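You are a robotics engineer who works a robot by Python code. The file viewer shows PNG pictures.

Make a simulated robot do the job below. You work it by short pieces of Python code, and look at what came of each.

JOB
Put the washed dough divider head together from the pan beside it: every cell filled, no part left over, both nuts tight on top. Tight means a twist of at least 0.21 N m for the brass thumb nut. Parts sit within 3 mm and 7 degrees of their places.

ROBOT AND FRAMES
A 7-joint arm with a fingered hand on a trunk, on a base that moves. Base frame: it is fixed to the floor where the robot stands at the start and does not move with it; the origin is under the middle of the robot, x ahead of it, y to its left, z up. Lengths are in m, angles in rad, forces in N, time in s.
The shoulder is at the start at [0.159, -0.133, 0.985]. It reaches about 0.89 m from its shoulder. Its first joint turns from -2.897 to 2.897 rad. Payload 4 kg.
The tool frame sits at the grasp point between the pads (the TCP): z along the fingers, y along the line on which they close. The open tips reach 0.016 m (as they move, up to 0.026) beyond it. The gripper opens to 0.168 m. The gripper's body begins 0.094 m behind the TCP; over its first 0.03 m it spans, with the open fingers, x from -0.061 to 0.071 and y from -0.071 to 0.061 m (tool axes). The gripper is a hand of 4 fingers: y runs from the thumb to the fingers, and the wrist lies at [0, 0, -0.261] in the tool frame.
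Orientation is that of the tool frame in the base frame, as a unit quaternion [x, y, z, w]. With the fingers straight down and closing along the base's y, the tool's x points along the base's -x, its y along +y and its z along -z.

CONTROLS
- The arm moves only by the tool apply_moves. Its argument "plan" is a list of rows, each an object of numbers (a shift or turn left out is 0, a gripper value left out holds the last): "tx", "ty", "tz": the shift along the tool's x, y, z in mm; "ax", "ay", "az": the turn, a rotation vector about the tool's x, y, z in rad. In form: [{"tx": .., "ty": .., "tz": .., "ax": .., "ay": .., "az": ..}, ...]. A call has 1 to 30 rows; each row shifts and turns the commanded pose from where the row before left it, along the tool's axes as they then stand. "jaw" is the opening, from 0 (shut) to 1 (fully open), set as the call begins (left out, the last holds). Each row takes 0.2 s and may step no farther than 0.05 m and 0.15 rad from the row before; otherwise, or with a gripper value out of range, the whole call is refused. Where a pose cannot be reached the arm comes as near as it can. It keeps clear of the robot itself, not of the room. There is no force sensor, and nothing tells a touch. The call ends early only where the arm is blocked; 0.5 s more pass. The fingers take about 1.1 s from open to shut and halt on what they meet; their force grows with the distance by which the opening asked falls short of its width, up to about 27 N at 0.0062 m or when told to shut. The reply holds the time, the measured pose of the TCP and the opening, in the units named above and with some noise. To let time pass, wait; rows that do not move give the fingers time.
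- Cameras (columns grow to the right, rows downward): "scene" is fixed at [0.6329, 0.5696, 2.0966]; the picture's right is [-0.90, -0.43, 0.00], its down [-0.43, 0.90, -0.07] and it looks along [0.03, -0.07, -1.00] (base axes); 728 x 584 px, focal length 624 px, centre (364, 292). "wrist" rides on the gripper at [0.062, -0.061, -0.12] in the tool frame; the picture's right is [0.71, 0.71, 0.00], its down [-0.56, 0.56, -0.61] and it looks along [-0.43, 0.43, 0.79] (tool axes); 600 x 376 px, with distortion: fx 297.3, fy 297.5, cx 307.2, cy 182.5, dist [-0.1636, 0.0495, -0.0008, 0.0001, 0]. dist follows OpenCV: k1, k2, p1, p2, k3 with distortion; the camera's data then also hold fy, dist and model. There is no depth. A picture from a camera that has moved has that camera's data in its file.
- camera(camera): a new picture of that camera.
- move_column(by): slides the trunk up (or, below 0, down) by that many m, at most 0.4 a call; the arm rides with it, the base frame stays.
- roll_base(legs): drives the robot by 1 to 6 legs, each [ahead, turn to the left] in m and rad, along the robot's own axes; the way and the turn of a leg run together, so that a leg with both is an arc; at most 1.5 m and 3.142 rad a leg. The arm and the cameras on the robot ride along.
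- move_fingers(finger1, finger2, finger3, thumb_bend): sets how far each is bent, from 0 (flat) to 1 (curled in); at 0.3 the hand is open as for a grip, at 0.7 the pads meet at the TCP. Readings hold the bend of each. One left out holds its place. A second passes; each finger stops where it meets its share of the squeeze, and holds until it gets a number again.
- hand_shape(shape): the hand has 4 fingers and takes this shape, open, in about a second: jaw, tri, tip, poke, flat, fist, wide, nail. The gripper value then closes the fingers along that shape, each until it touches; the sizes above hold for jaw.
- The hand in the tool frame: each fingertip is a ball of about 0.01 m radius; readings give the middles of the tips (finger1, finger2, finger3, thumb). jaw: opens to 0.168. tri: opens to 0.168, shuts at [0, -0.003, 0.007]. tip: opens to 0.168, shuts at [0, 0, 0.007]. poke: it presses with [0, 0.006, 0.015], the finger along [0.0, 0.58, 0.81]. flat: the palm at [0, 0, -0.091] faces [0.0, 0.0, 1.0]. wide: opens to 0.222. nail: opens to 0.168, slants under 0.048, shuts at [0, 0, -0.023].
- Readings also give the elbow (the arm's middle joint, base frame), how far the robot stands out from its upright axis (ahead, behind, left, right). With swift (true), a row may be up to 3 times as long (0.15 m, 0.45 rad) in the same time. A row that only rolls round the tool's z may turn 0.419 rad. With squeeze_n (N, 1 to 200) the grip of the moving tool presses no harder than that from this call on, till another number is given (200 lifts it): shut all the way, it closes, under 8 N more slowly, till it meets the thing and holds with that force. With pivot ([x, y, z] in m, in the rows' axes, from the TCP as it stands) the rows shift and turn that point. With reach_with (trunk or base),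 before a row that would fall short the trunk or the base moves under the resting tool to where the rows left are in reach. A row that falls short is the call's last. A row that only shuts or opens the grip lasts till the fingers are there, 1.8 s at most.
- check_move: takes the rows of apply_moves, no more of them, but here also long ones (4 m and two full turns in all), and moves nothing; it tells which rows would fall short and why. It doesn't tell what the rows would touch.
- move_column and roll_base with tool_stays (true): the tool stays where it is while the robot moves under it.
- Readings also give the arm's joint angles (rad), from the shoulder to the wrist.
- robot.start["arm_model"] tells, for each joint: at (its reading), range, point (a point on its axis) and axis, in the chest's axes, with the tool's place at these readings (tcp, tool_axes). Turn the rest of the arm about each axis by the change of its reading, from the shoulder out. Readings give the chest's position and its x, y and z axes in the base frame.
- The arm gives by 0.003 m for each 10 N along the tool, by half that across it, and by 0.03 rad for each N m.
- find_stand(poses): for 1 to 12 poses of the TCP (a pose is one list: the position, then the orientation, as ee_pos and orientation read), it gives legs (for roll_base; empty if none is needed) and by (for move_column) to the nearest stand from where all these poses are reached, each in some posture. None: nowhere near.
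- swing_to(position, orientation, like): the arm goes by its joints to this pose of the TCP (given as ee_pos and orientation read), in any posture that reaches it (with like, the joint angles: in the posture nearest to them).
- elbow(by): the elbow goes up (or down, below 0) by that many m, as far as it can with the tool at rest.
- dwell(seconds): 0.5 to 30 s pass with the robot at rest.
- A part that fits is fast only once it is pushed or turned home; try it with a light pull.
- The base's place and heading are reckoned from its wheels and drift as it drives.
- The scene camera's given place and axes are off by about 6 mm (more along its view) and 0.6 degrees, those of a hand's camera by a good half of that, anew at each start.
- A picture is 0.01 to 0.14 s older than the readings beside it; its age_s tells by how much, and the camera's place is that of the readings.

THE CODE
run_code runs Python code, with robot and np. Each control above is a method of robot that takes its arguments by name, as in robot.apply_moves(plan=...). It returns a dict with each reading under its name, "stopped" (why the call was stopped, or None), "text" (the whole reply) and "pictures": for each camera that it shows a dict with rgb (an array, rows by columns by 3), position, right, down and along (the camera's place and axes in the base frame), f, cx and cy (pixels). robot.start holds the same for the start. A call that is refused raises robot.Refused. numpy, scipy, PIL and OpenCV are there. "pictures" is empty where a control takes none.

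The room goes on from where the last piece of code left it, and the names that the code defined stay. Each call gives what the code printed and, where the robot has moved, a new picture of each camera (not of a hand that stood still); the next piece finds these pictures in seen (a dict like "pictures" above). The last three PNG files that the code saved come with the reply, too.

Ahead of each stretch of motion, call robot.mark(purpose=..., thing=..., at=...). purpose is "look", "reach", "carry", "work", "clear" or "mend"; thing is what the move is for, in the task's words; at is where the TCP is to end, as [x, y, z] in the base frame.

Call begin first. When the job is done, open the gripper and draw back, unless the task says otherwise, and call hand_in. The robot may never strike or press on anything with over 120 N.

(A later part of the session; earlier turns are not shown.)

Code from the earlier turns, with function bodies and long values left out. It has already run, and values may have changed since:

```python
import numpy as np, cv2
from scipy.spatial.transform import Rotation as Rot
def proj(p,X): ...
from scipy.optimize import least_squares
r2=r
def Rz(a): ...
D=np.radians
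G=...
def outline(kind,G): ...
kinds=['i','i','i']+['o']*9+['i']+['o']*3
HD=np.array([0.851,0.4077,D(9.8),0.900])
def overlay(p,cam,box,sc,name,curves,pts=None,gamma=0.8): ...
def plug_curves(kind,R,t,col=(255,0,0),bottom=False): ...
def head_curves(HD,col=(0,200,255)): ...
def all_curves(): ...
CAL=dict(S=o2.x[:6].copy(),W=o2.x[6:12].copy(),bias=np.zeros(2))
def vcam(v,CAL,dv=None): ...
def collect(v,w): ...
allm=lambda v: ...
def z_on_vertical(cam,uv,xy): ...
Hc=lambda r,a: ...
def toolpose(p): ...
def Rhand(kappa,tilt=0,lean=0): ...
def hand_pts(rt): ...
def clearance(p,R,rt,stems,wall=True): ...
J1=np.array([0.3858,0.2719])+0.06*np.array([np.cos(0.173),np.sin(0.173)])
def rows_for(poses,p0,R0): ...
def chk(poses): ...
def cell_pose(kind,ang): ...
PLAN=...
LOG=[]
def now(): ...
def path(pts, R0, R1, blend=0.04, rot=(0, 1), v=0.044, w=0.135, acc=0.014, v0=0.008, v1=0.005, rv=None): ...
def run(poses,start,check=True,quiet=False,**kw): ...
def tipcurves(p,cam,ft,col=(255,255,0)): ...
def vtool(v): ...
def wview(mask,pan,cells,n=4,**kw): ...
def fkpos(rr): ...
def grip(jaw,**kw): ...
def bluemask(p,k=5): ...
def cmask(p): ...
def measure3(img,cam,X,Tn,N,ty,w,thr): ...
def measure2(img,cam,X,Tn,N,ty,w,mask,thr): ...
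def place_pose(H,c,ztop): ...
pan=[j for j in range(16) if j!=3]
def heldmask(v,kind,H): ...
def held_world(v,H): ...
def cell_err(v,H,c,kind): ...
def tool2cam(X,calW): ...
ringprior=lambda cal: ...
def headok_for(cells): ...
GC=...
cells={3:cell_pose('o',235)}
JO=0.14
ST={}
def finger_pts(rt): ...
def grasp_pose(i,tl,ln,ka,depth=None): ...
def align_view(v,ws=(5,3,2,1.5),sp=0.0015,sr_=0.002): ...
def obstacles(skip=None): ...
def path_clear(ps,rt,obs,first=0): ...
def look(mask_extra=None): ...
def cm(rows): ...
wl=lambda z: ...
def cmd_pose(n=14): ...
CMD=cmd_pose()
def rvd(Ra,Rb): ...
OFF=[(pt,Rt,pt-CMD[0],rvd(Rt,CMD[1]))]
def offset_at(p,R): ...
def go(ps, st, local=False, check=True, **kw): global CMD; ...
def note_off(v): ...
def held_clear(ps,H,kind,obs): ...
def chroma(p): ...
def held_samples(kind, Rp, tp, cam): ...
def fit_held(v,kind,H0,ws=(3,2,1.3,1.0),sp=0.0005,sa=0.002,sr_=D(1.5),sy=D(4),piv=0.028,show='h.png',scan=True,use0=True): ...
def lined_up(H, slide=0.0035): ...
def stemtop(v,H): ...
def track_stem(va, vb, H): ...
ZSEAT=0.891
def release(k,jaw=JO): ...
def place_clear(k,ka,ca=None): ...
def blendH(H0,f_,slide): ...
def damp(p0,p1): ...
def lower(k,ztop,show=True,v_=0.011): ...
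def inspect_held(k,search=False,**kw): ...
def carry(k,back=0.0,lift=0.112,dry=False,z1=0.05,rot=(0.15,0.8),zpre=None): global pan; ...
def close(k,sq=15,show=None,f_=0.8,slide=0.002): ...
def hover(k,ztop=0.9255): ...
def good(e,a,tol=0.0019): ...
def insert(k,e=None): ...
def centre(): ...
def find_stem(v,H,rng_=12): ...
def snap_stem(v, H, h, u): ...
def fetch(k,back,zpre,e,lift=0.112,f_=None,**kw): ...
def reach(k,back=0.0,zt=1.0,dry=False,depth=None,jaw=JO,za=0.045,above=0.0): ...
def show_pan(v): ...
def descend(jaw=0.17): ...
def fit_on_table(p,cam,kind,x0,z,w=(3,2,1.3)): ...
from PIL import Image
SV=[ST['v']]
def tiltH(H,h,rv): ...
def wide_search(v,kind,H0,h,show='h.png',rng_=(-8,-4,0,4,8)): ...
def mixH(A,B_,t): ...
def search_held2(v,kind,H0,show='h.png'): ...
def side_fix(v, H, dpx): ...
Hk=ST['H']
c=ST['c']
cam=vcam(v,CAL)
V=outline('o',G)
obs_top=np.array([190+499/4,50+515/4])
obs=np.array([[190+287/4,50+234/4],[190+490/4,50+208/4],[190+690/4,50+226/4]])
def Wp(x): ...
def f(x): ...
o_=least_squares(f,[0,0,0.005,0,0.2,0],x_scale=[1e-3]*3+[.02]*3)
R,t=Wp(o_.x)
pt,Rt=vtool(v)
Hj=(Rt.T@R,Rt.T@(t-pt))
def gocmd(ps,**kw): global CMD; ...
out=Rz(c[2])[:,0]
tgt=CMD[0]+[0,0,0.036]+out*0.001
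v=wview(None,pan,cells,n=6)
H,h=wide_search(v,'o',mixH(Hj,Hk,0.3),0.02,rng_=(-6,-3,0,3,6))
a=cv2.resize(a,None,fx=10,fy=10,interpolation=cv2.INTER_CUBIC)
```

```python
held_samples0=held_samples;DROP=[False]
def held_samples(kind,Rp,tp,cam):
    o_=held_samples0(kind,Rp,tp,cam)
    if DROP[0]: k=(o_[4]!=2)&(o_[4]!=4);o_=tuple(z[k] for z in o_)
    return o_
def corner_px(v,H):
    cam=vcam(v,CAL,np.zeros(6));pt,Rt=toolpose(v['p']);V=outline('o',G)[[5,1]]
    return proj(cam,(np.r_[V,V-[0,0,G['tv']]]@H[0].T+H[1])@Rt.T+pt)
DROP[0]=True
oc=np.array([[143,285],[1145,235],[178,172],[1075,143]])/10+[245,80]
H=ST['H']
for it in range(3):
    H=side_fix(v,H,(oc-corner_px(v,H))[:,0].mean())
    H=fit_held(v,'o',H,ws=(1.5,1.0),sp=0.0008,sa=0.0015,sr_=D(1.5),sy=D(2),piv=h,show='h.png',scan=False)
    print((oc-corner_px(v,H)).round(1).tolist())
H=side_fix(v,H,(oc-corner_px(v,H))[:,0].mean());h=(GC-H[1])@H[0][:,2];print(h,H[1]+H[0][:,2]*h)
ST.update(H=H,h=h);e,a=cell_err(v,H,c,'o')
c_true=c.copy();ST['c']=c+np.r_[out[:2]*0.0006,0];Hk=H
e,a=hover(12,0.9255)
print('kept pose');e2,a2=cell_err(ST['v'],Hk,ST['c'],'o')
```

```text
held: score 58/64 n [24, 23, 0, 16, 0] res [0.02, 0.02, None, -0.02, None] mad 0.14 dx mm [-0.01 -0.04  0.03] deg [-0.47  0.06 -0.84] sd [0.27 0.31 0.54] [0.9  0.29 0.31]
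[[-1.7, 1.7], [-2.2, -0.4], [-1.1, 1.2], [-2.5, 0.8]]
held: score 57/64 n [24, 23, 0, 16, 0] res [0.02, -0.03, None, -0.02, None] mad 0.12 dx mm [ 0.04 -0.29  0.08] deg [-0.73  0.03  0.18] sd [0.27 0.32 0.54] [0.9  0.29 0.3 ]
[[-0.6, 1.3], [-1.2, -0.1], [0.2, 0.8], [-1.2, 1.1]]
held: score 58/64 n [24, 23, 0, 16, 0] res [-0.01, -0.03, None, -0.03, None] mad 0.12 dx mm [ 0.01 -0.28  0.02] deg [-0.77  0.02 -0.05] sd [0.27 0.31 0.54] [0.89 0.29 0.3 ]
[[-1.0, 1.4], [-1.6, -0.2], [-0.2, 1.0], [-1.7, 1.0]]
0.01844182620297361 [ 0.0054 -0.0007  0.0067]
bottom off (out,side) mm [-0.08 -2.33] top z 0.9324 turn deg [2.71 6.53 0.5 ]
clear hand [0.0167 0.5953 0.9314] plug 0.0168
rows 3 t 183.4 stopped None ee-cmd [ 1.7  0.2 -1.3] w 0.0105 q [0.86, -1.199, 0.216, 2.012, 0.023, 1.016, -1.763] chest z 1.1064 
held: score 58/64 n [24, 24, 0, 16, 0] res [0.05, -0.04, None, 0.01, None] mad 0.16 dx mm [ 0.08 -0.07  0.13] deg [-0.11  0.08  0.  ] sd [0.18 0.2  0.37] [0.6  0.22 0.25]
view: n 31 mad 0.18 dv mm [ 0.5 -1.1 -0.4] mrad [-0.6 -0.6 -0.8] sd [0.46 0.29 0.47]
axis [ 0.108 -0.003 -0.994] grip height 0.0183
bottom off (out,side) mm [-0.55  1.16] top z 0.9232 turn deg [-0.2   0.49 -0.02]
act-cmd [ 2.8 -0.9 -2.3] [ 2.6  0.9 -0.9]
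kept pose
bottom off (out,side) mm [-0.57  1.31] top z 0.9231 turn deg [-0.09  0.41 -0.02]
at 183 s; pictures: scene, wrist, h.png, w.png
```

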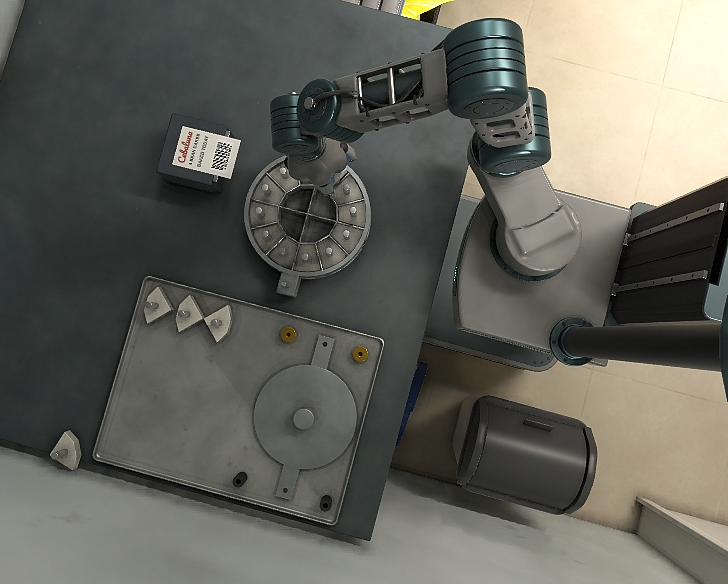

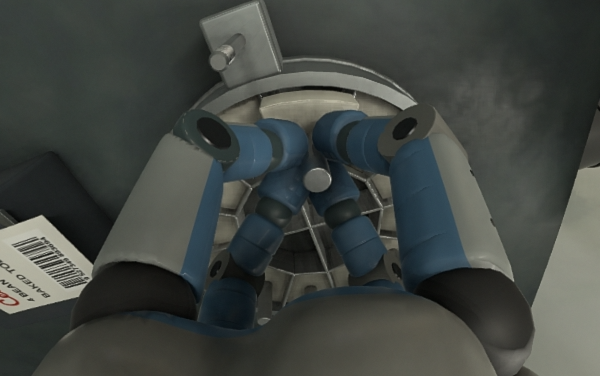

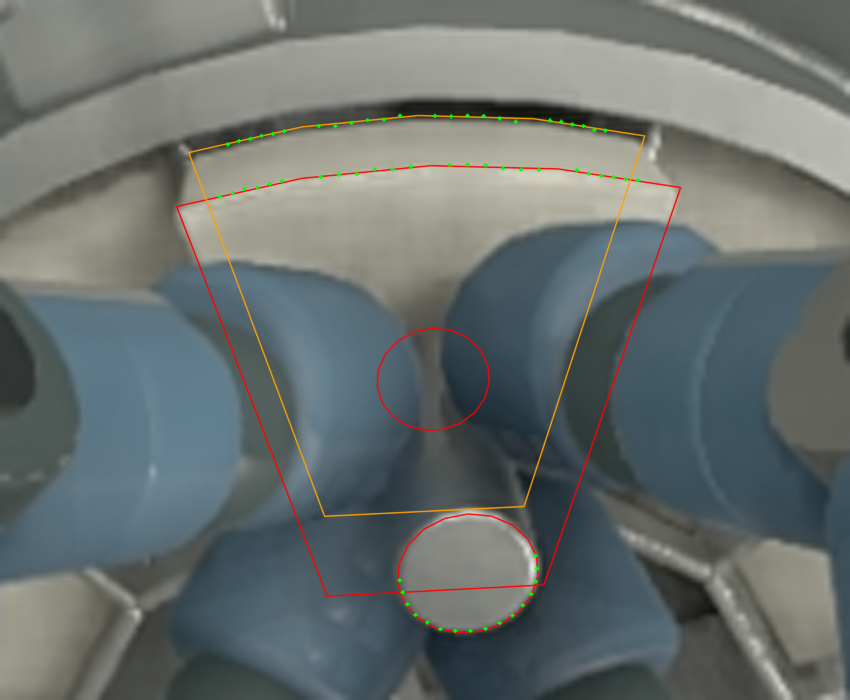

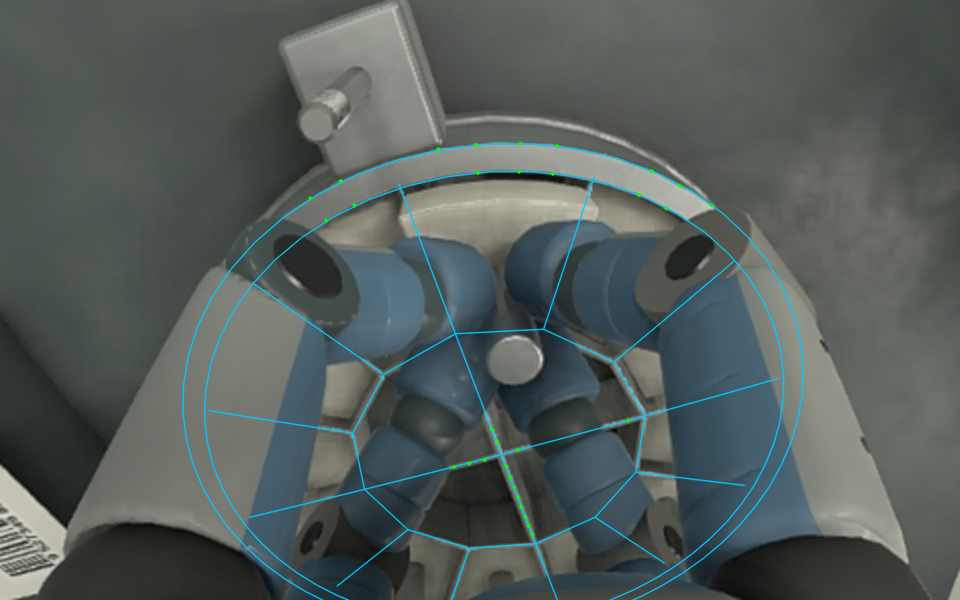

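```python
def enter(k,bias=0.0011,ztop=0.9105):
    # down past the rim's top, then outward along the rim and on past the blades
    v=ST['v'];H=ST['H'];c=ST['c'];st=vtool(v);z0=held_world(v,H)[1][2];out=Rz(c[2])[:,0];kind=kinds[PLAN[k][0]]
    p1,R1=place_pose(H,c,min(0.9192,z0-0.001));p1=damp(st[0],p1)
    pts=[st[0]]+([np.r_[p1[:2],p1[2]+0.004]] if z0>0.925 else [])+[p1,p1+out*bias-[0,0,0.0012],np.r_[(p1+out*bias)[:2],st[0][2]-z0+ztop]]
    ps=[(pts[j],R1) for j in range(1,len(pts)-1)]+[((pts[-2]+pts[-1])/2,R1),(pts[-1],R1)]
    go(ps,st,local=True)
    vn=wview(None,pan,cells);vn['mask']=cmask(vn['p'])|heldmask(vn,kind,H);align_view(vn);e,a=cell_err(vn,H,c,kind)
    try: d=track_stem(v,vn,H)
    except Exception: d=np.array([9.,9.])
    print('stem top moved px',d.round(1));ST['v']=vn;ST['vp']=v;Rp,tp=held_world(vn,H)
    overlay(vn['p'],vcam(vn,CAL),(205,45,415,215),4,'h.png',plug_curves(kind,Rp,tp),gamma=0.7)
    return np.abs(d).max()<2.0 and tp[2]<ztop+0.0028
ST['c']=c_true.copy();ST['H']=side_fix(ST['v'],ST['H'],0.7)
ok=enter(12);print(ok)
```

```text
rows 4 t 184.5 stopped None ee-cmd [ 1.7 -0.3 -1.4] w 0.0096 q [0.855, -1.211, 0.234, 2.035, 0.049, 0.976, -1.765] chest z 1.1064 
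view: n 27 mad 0.24 dv mm [-0.4  0.2 -0.3] mrad [-0.1  0.1 -1. ] sd [0.43 0.28 0.5 ]
bottom off (out,side) mm [1.46 0.59] top z 0.9117 turn deg [-0.11 -0.43  0.02]
stem top moved px [-0.5 -0.6]
True
at 185 s; pictures: scene, wrist, h.png
```

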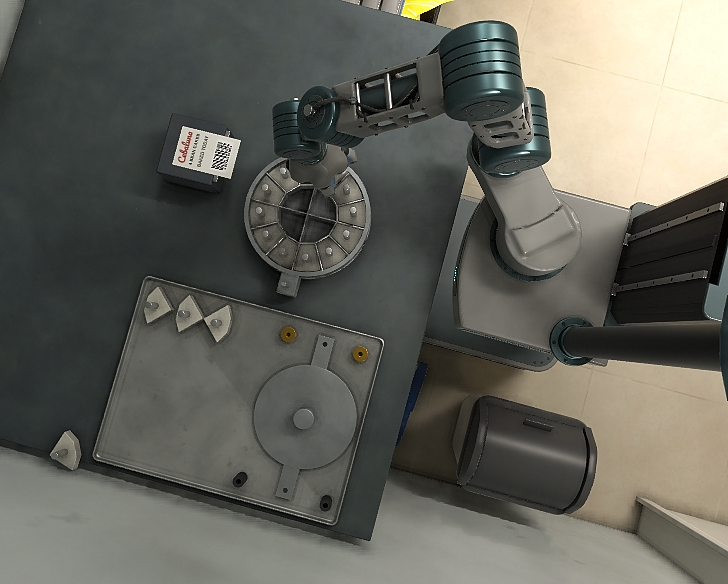

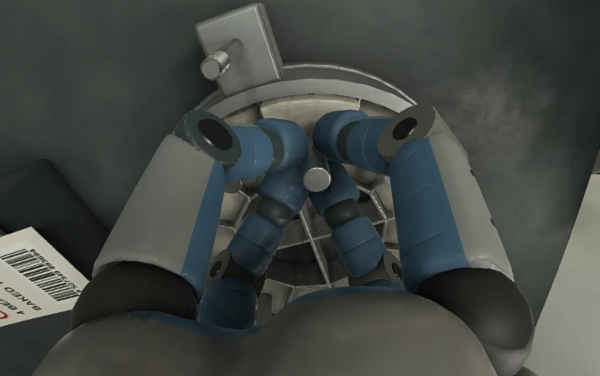

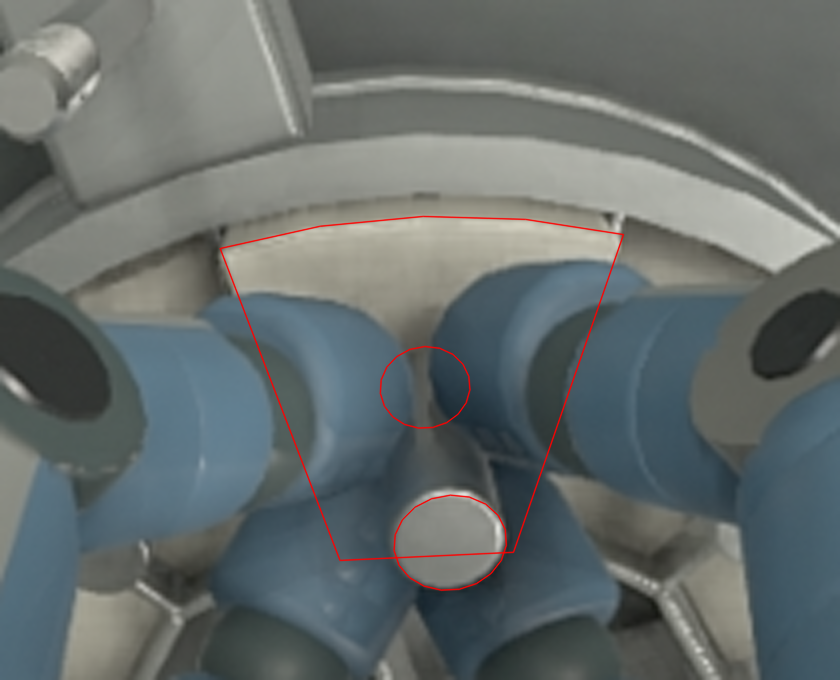

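```python
def seat(k):
    d,z=lower(k,ZSEAT+0.0002,show=False)
    if z>0.8940 or abs(d[1])>3: print('CHECK 2');return False
    release(k);return True
robot.mark(purpose='carry',thing='outer plug',at=place_pose(ST['H'],ST['c'],ZSEAT)[0].round(4).tolist())
print(seat(12));SV.append(ST['v']);DROP[0]=False
```

```text
rows 3 t 185.6 stopped None ee-cmd [ 1.2  0.2 -1. ] w 0.0091 q [0.855, -1.213, 0.276, 2.063, 0.045, 0.901, -1.756] chest z 1.1064 
view: n 31 mad 0.10 dv mm [-0.5 -0.6 -0.3] mrad [-0.6  0.2  0.1] sd [0.39 0.21 0.38]
bottom off (out,side) mm [0.48 0.56] top z 0.8906 turn deg [ 0.21 -0.29 -0.03]
stem top moved px [0.1 0. ]
act-cmd [ 2.9 -0.2 -1.7] [-2.8 -2.3 -1.4]
t 186.9 w 0.0242 tips [[0.0207, -0.0005, 0.0067], [0.0005, 0.0208, 0.0072], [-0.0166, -0.0001, 0.0047], [-0.0007, -0.0211, 0.006]] bend [0.64, 0.64, 0.67, 0.64] None
view: n 22 mad 0.09 dv mm [-0.5 -0.9 -0.2] mrad [-0.3  0.2  0.3] sd [0.39 0.22 0.45]
act-cmd [ 2.4 -0.7 -2. ] [-2.3 -1.8 -1.2]
True
at 187 s; pictures: scene, wrist, r.png
```

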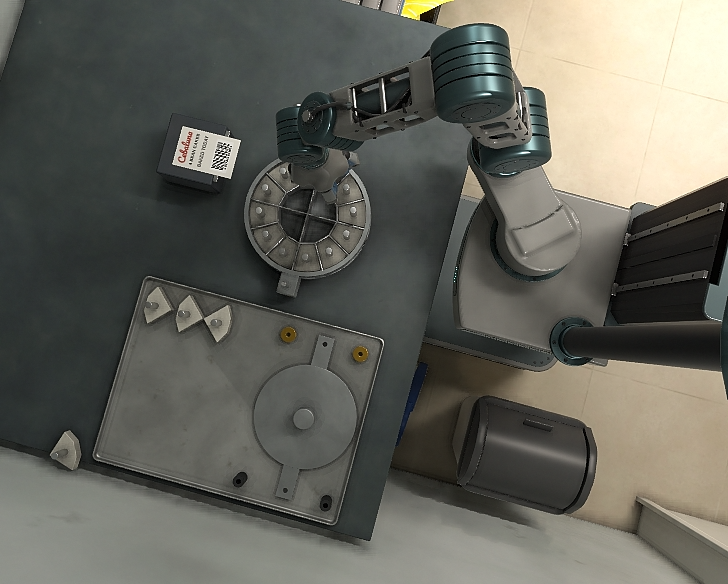

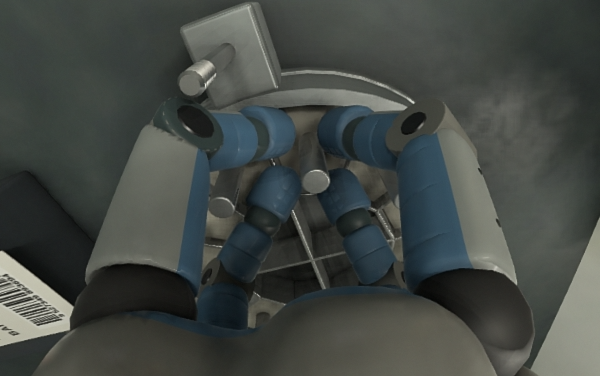

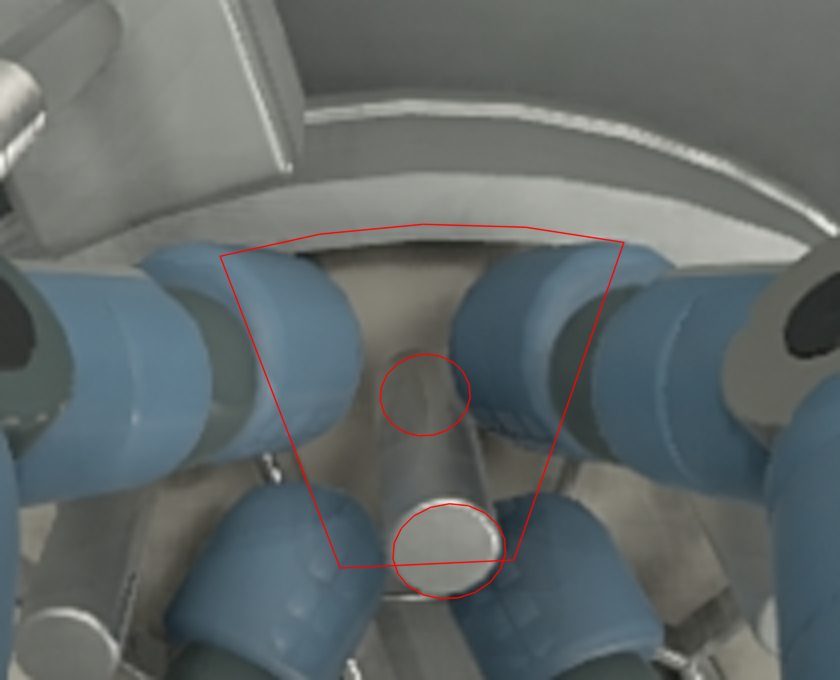

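```python
pt,Rt=vtool(ST['v']);tips=pt+np.array(LOG[-1]['fingertips'])@Rt.T
for t_ in tips: print(t_.round(4),[(j,round(float(np.linalg.norm(t_[:2]-c_[:2])-0.0163),4)) for j,c_ in cells.items() if np.linalg.norm(t_[:2]-c_[:2])<0.035])
print(Rt.round(2))
P,rad,_=finger_pts(0.0166);X=pt+P[40:60]@Rt.T;print([(round(float(x[2]),3),round(float(np.linalg.norm(x[:2]-cells[3][:2])-0.0063-r_),4)) for x,r_ in zip(X[:10],rad)])
print(robot.camera(camera='wrist').get('fingertips'))
```

```text
[0.832  0.3111 0.9102] [(7, -0.0007)]
[0.8341 0.3402 0.9073] [(3, 0.0169), (7, 0.005)]
[0.8607 0.3349 0.9084] [(13, 0.012), (7, 0.0054)]
[0.8616 0.3086 0.909 ] [(13, 0.0177), (7, 0.0056)]
[[-0.77 -0.63 -0.07]
 [-0.63  0.78 -0.08]
 [ 0.1  -0.01 -0.99]]
[(0.906, 0.0429), (0.911, 0.0451), (0.915, 0.0474), (0.919, 0.0497), (0.924, 0.0521), (0.928, 0.0546), (0.933, 0.0571), (0.937, 0.0596), (0.942, 0.0622), (0.946, 0.0648)]
None
at 187 s; pictures: none, as the robot has not moved
```

```python
def reach(k,back=0.0,zt=1.0,dry=False,depth=None,jaw=JO,za=0.045,above=0.0,nudge=None,rot=(0.1,0.8)):
    i,ca,tl,ln,ka=PLAN[k];g,R=grasp_pose(i,tl,ln,ka,depth);st=vtool(ST['v']);ge=g+[0,0,above];nd=np.zeros(3) if nudge is None else nudge
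    b=(J1-g[:2]);b=np.r_[b/np.linalg.norm(b)*back,0]
    pts=[st[0]]+([st[0]+nd+[0,0,0.003]] if nudge is not None else [])+[np.r_[(st[0]+nd)[:2],zt],np.r_[g[:2],zt]+b]+([g+[0,0,za]] if back else [])+[ge]
    ps=path(pts,st[1],R,blend=([0.002] if nudge is not None else [])+[0.045,0.04]+([0.015] if back else []),rot=rot,v0=0.004,v1=0.003,acc=0.012)
    print('clear',path_clear(ps,0.0215,obstacles(i),1),'rows',len(ps))
    if dry: print(robot.check_move(plan=rows_for(ps+[(g,R)],*st))['text']);return
    robot.mark(purpose='reach',thing='inner plug' if kinds[i]=='i' else 'outer plug',at=g.round(4).tolist())
    go(ps,st,jaw=jaw);ST.update(g=(g,R),k=k);v=look();note_off(v)
    pt,Rt=vtool(v);print('off target mm',((pt-ge)*1e3).round(1),'deg',np.degrees(rvd(Rt,R)).round(2));show_pan(v)
    return pt-ge
nd=np.r_[Rt[:2,0]*0.003,0]
e=reach(13,zt=0.99,nudge=nd,rot=(0.13,0.85));SV.append(ST['v'])
```

```text
clear [0.0046 0.2784 0.899 ] rows 17
rows 17 t 190.7 stopped None ee-cmd [1.4 0.7 1.4] w 0.0241 q [0.059, -0.764, 0.775, 1.237, -0.003, 1.131, -0.082] chest z 1.107 
view: n 21 mad 0.08 dv mm [ 0.6 -0.  -1.7] mrad [-0.3  0.8 -0.1] sd [0.79 0.52 0.77]
act-cmd [ 2.9 -1.2 -0.3] [-2.2  3.1  2.2]
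off target mm [1.6 0.2 1. ] deg [-0.08  0.13  0.13]
at 191 s; pictures: scene, wrist, w.png
```

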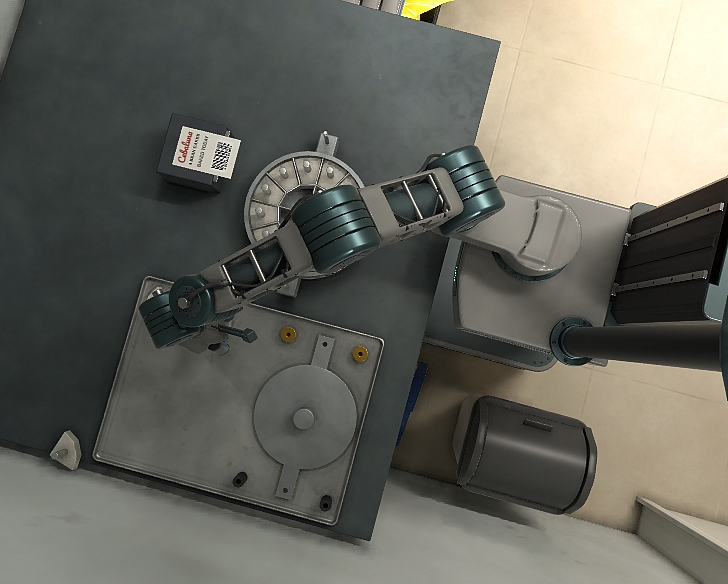

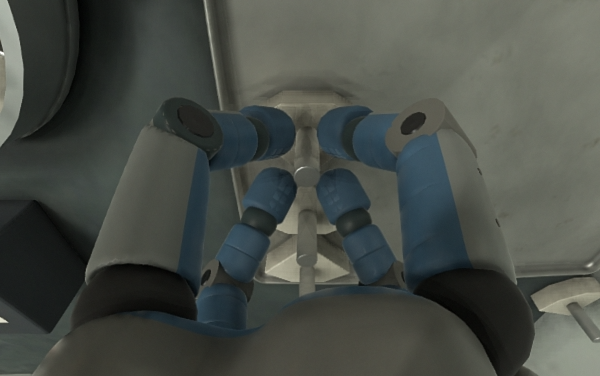

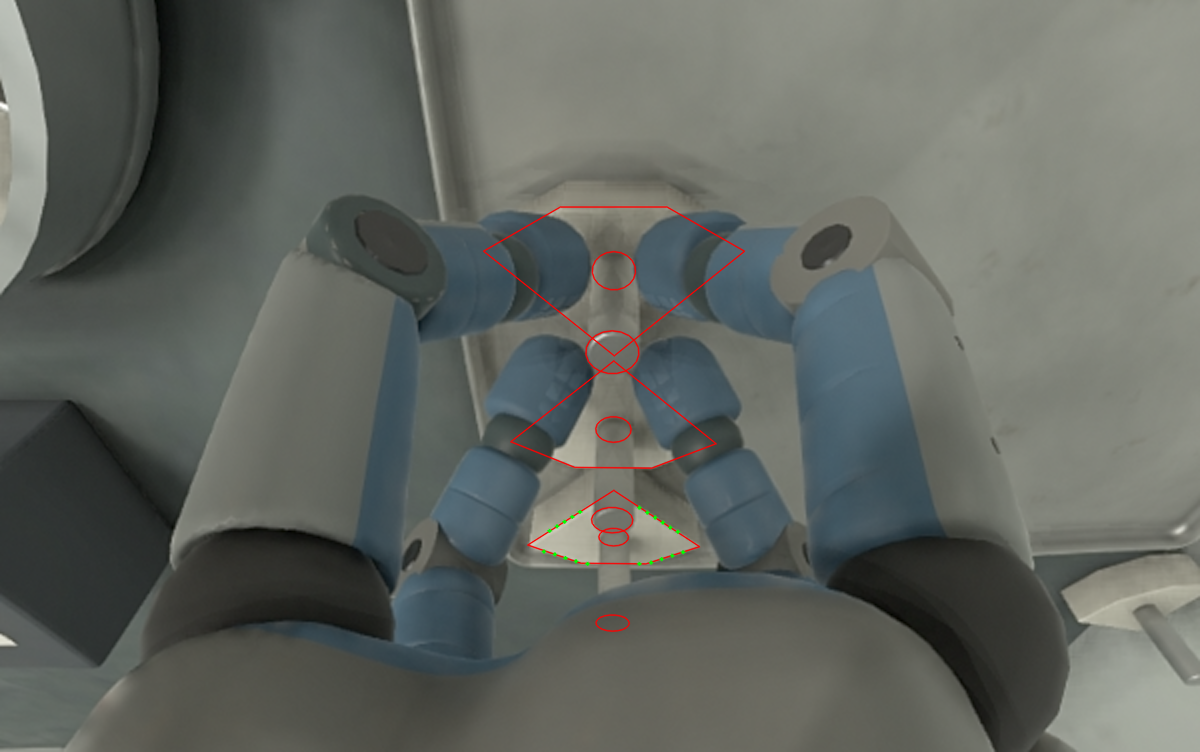

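```python
r=fetch(13,0.0,None,e,lift=0.108,rot=(0.12,0.75)); print(LOG[-1]['gripper_width'])
```

```text
t 192.2 w 0.0101 tips [[0.0144, 0.0, 0.0069], [0.0002, 0.0133, 0.0064], [-0.0145, 0.0005, 0.007], [0.0007, -0.0141, 0.006]] bend [0.68, 0.69, 0.69, 0.67] None
view: n 20 mad 0.08 dv mm [-0.   0.1 -1.7] mrad [-0.3  0.8  0.1] sd [0.79 0.52 0.77]
ring - stem mm [1.  0.1] grip height 0.0269
held: score 53/70 n [19, 27, 4, 16, 0] res [0.16, -0.08, -0.41, 0.09, None] mad 0.22 dx mm [0.43 0.24 0.39] deg [ 0.66 -0.51  0.48] sd [0.33 0.1  0.48] [0.3  0.32 0.38]
clear hand [0.0315 0.2784 0.9092] plug 0.0206 rows 14
rows 14 t 195.4 stopped None ee-cmd [ 3.1 -1.   2.7] w 0.0101 q [0.74, -1.222, 0.087, 2.098, 0.003, 0.96, -1.089] chest z 1.1049 
stem at [305.5 168.3] best [(61.4, 1.0, 0.005), (35.3, 1.0, 0.002), (33.7, 1.0, -0.001)]
held: score 67/88 n [29, 30, 9, 16, 0] res [-0.18, 0.1, 0.1, -0.18, None] mad 0.22 dx mm [-0.34 -0.06 -0.36] deg [ 0.15 -0.4  -0.13] sd [0.34 0.13 0.48] [0.23 0.28 0.31]
grip off [0.3 0.2 0.4]
view: n 39 mad 0.14 dv mm [ 0.2 -0.7 -0.8] mrad [-0.  -0.9 -0.1] sd [0.39 0.36 0.25]
axis [-0.003  0.03  -1.   ] grip height 0.0352
bottom off (out,side) mm [-0.04  2.05] top z 0.9252 turn deg [ 1.11 -1.68 -0.86]
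act-cmd [ 4.  -0.6  2.2] [-3.8  2.8 -1.9]
0.0101
at 195 s; pictures: scene, wrist, h.png, w.png
```

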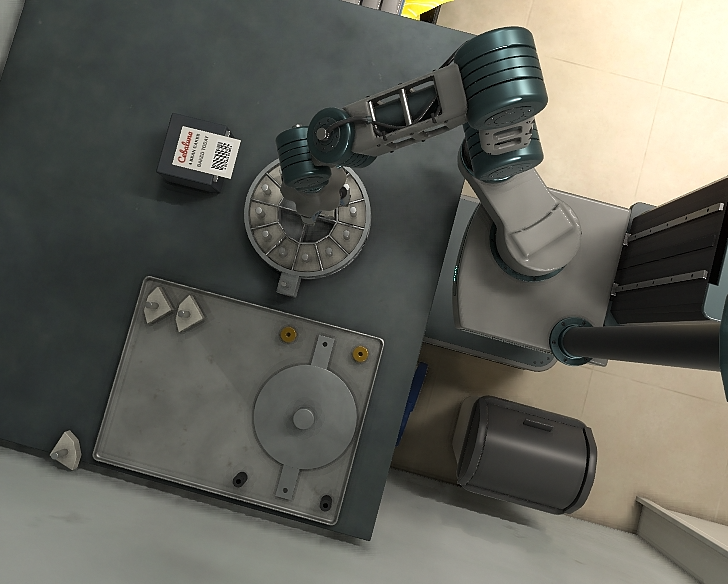

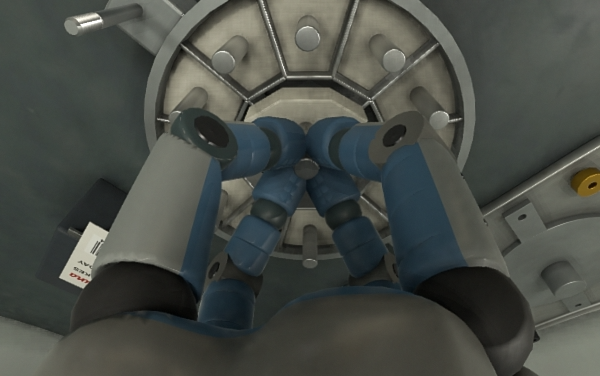

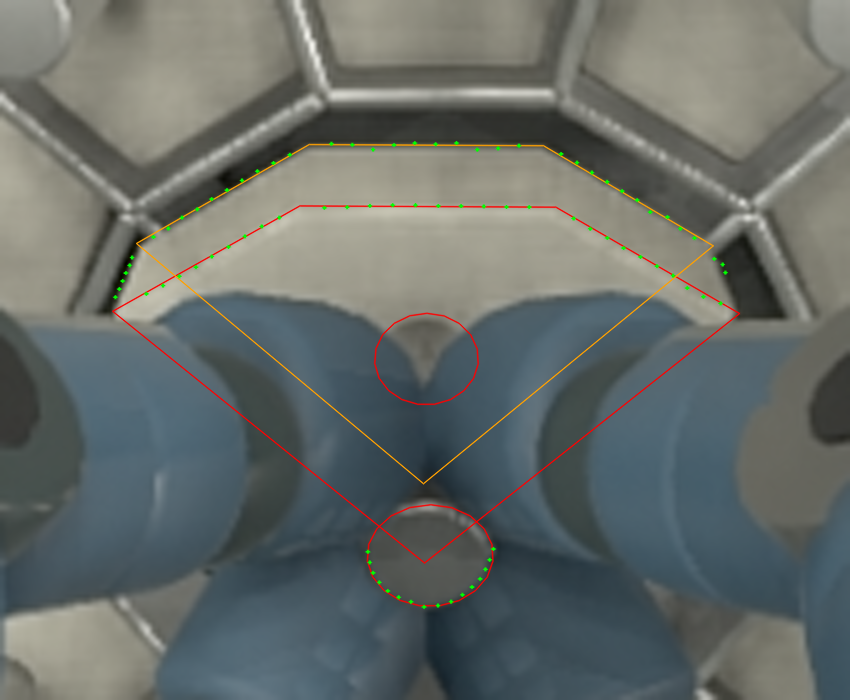

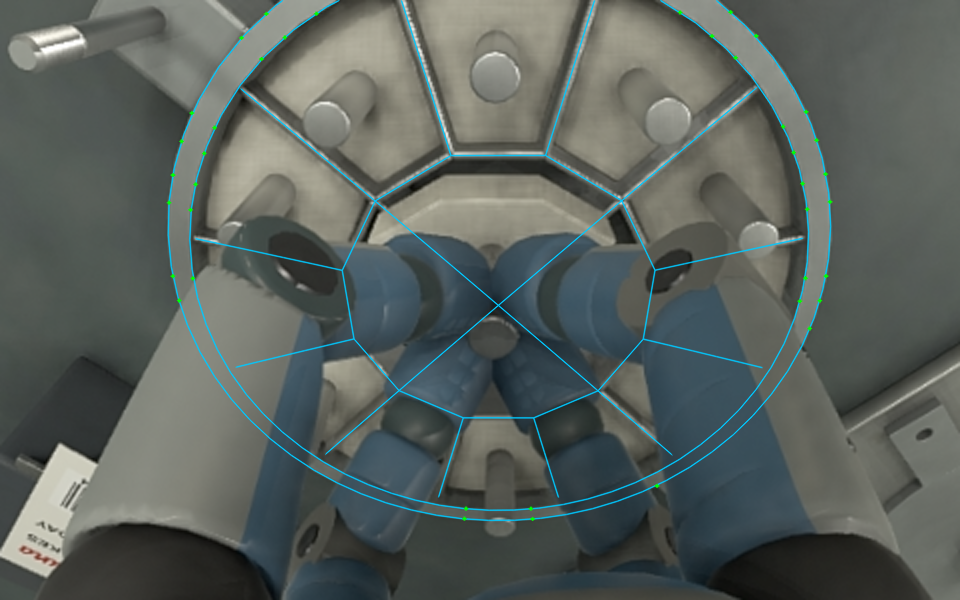

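```python
SV.append(ST['v'])
v0=ST['v'];vn=wview(None,pan,cells,n=2);d=track_stem(v0,vn,ST['H']);print('moved since',d.round(2))
if np.abs(d).max()<1.0:
    d,z=lower(13,0.9125);print(d,z)
```

```text
moved since [0. 0.]
rows 3 t 196.4 stopped None ee-cmd [2.8 1.4 0.4] w 0.0101 q [0.766, -1.218, 0.105, 2.138, -0.044, 0.88, -1.096] chest z 1.1049 
view: n 39 mad 0.16 dv mm [-1.5  0.8  0.4] mrad [1.6 0.4 0.4] sd [0.36 0.33 0.23]
bottom off (out,side) mm [-0.93 -0.55] top z 0.9104 turn deg [-0.01  0.23  0.04]
stem top moved px [0.1 0.7]
act-cmd [ 3.2 -0.1  0.1] [-0.4  0.6 -1.2]
[0.0559 0.6667] 0.9103657364532182
at 196 s; pictures: scene, wrist, h.png
```

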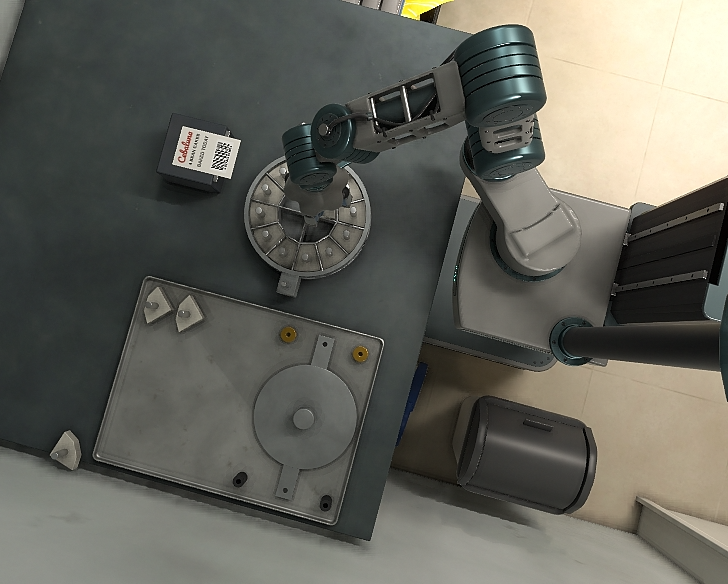

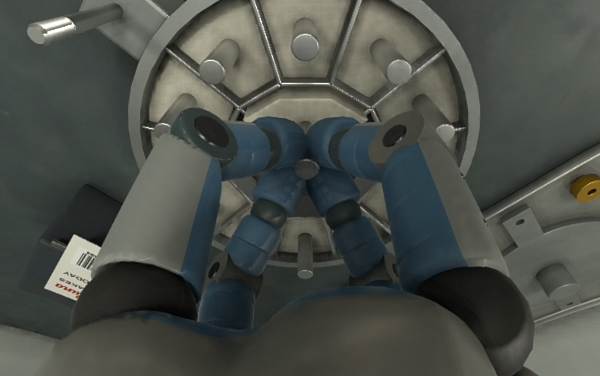

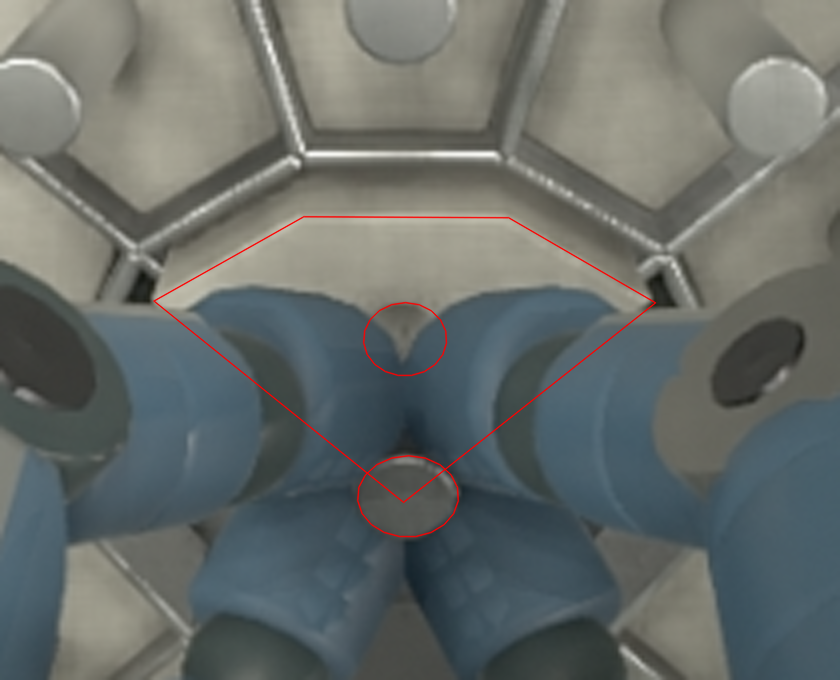

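```python
print(seat(13));SV.append(ST['v'])
for k in (14,15):
    for ca in (55,-35,145): print(k,ca,[(ka,round(float(place_clear(k,ka,ca)),4)) for ka in range(100,290,15)])
```

```text
rows 3 t 197.4 stopped None ee-cmd [ 1.8  2.1 -0.4] w 0.0102 q [0.764, -1.218, 0.147, 2.164, -0.04, 0.812, -1.1] chest z 1.105 
view: n 40 mad 0.14 dv mm [-0.1  0.9 -0.2] mrad [0.1 1.5 0.1] sd [0.32 0.28 0.2 ]
bottom off (out,side) mm [-1.16 -0.51] top z 0.8909 turn deg [-0.05  0.24  0.03]
stem top moved px [0.3 0. ]
act-cmd [ 3.4  0.3 -0.3] [ 0.1  1.  -1.4]
t 198.5 w 0.0236 tips [[0.0222, -0.0008, 0.0076], [-0.0003, 0.0208, 0.0065], [-0.0215, 0.0007, 0.0071], [-0.0006, -0.021, 0.0068]] bend [0.64, 0.65, 0.64, 0.65] None
view: n 32 mad 0.16 dv mm [-0.3  0.9 -0.5] mrad [0.5 0.2 0.2] sd [0.34 0.29 0.23]
act-cmd [ 3.2  0.2 -0.9] [ 0.9 -0.1 -1.3]
True
14 55 [(100, 0.012), (115, 0.0138), (130, 0.0082), (145, 0.0059), (160, 0.0082), (175, 0.0138), (190, 0.012), (205, 0.0138), (220, 0.0082), (235, 0.0059), (250, 0.0082), (265, 0.0138), (280, 0.012)]
14 -35 [(100, 0.0021), (115, 0.0044), (130, 0.0082), (145, 0.0059), (160, 0.0082), (175, 0.0044), (190, 0.0021), (205, 0.0044), (220, 0.0082), (235, 0.0059), (250, 0.0082), (265, 0.0044), (280, 0.0021)]
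14 145 [(100, 0.0021), (115, 0.0044), (130, 0.0082), (145, 0.0059), (160, 0.0082), (175, 0.0044), (190, 0.0021), (205, 0.0044), (220, 0.0082), (235, 0.0059), (250, 0.0082), (265, 0.0044), (280, 0.0021)]
15 55 [(100, 0.012), (115, 0.0138), (130, 0.0082), (145, 0.0059), (160, 0.0081), (175, 0.0138), (190, 0.012), (205, 0.0138), (220, 0.0082), (235, 0.0059), (250, 0.0081), (265, 0.0138), (280, 0.012)]
15 -35 [(100, 0.0021), (115, 0.0044), (130, 0.0082), (145, 0.0059), (160, 0.0081), (175, 0.0044), (190, 0.0021), (205, 0.0044), (220, 0.0082), (235, 0.0059), (250, 0.0081), (265, 0.0044), (280, 0.0021)]
15 145 [(100, 0.0021), (115, 0.0044), (130, 0.0082), (145, 0.0059), (160, 0.0081), (175, 0.0044), (190, 0.0021), (205, 0.0044), (220, 0.0082), (235, 0.0059), (250, 0.0081), (265, 0.0044), (280, 0.0021)]
at 199 s; pictures: scene, wrist, r.png
```

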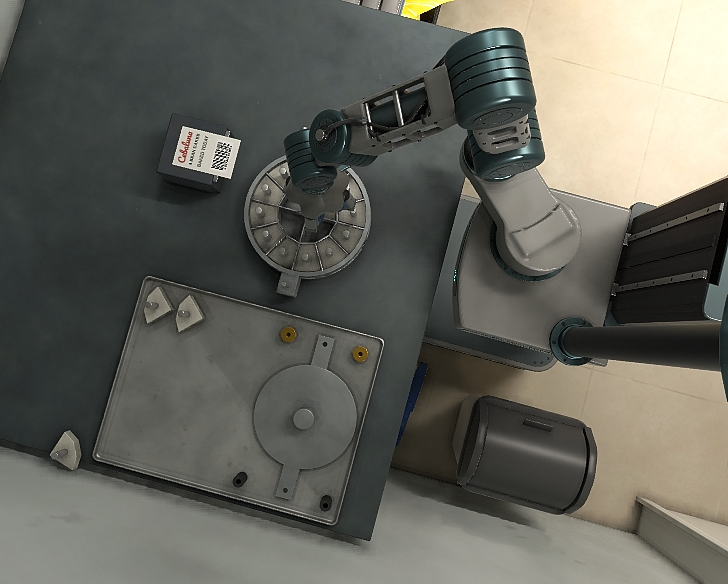

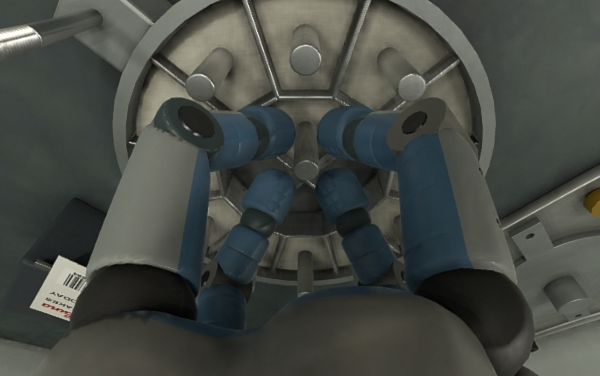

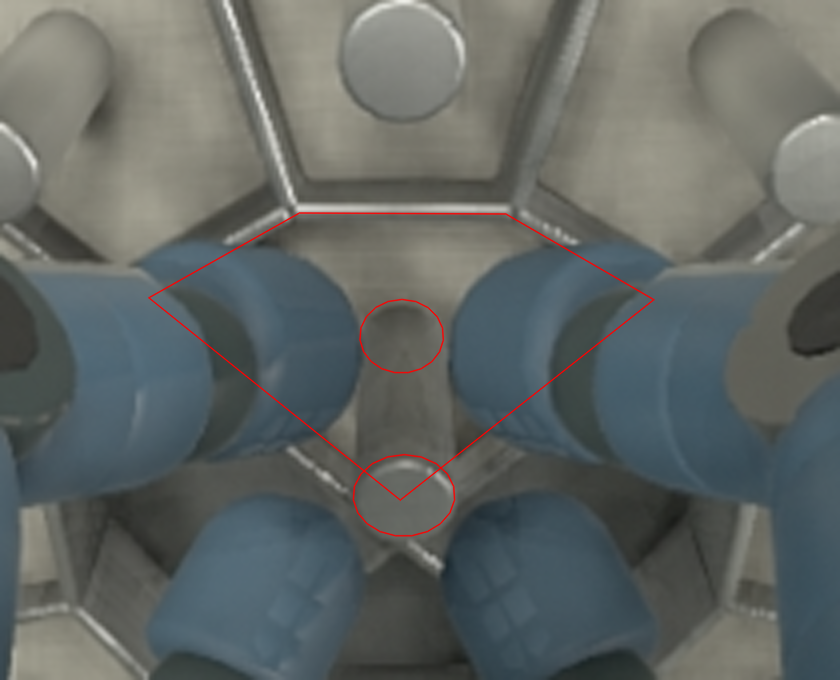

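```python
PLAN[14]=(1,55,0,0,190);PLAN[15]=(0,-35,8,215,175)
e=reach(14,zt=0.985,depth=0.0195,rot=(0.13,0.85));SV.append(ST['v'])
```

```text
clear [0.0162 0.2785 0.8935] rows 13
rows 13 t 201.6 stopped None ee-cmd [1.3 2.9 0.8] w 0.0237 q [-0.079, -0.517, 0.983, 0.881, -0.005, 1.279, -0.183] chest z 1.1063 
NO EDGES
act-cmd [ 2.8  1.7 -0.2] [-2.1  5.3 -2.7]
off target mm [1.4 3.1 1. ] deg [-0.06  0.24 -0.17]
at 202 s; pictures: scene, wrist, w.png
```

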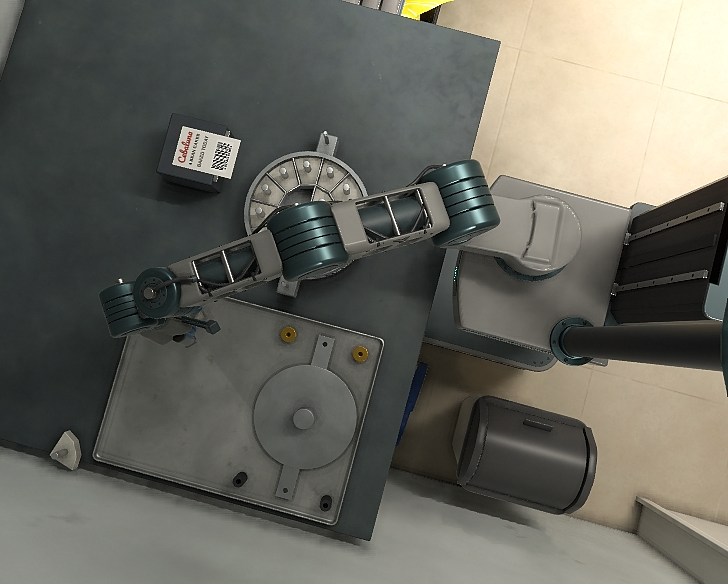

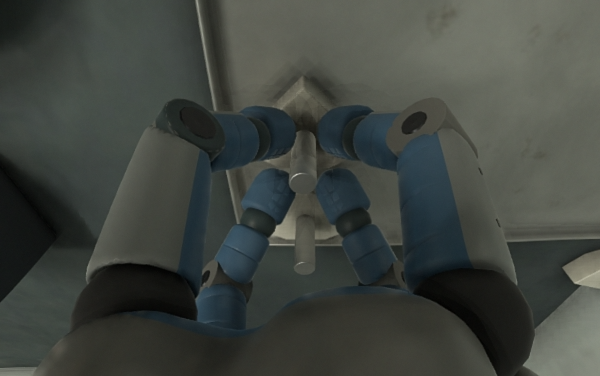

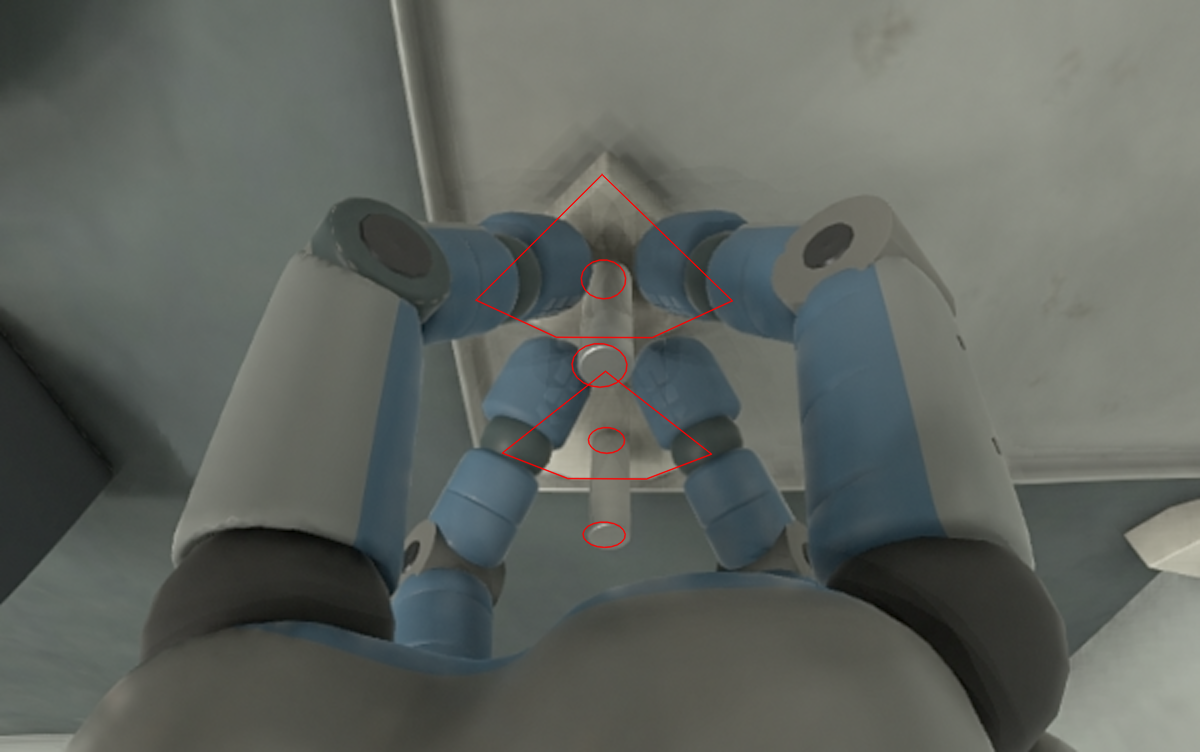

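```python
OFF.pop();ST['v']['dv'][:3]+=[0.0003,-0.0013,0]
r=fetch(14,0.0,None,vtool(ST['v'])[0]-ST['g'][0],lift=0.108,rot=(0.12,0.75)); print(LOG[-1]['gripper_width'])
```

```text
t 202.7 w 0.0102 tips [[0.0136, -0.0004, 0.0064], [0.0002, 0.013, 0.0066], [-0.0138, -0.0002, 0.0071], [0.0005, -0.016, 0.007]] bend [0.68, 0.68, 0.68, 0.67] None
NO EDGES
ring - stem mm [1.7 1.7] grip height 0.0219
held: score 30/53 n [9, 14, 0, 13, 0] res [0.31, 0.04, None, 0.04, None] mad 0.13 dx mm [-0.81 -0.53  0.28] deg [-0.21  0.97  0.51] sd [0.38 0.09 0.54] [0.21 0.42 0.57]
clear hand [0.0288 0.2771 0.9036] plug 0.0271 rows 14
rows 14 t 206.0 stopped None ee-cmd [3.2 1.  0.8] w 0.0103 q [0.634, -1.152, 0.269, 1.892, 0.002, 0.981, -1.052] chest z 1.1068 
stem at [304.9 186.2] best [(45.8, 1.0, -0.001), (44.5, 1.0, 0.002), (43.9, 1.0, 0.005)]
held: score 46/56 n [12, 24, 0, 16, 0] res [-0.09, 0.03, None, 0.01, None] mad 0.15 dx mm [ 0.01 -0.01 -0.01] deg [0.01 0.02 0.03] sd [0.37 0.08 0.51] [0.16 0.37 0.41]
grip off [-0.3 -0.7  0. ]
view: n 31 mad 0.15 dv mm [ 0.3  0.2 -0.1] mrad [-0.5  1.  -0.7] sd [0.37 0.35 0.15]
axis [-0.026  0.015 -1.   ] grip height 0.0216
bottom off (out,side) mm [ 0.45 -1.82] top z 0.9318 turn deg [0.37 1.76 0.25]
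act-cmd [ 4.4 -0.1  0.5] [-0.3 -1.6 -3.6]
0.0103
at 206 s; pictures: scene, wrist, h.png, w.png
```

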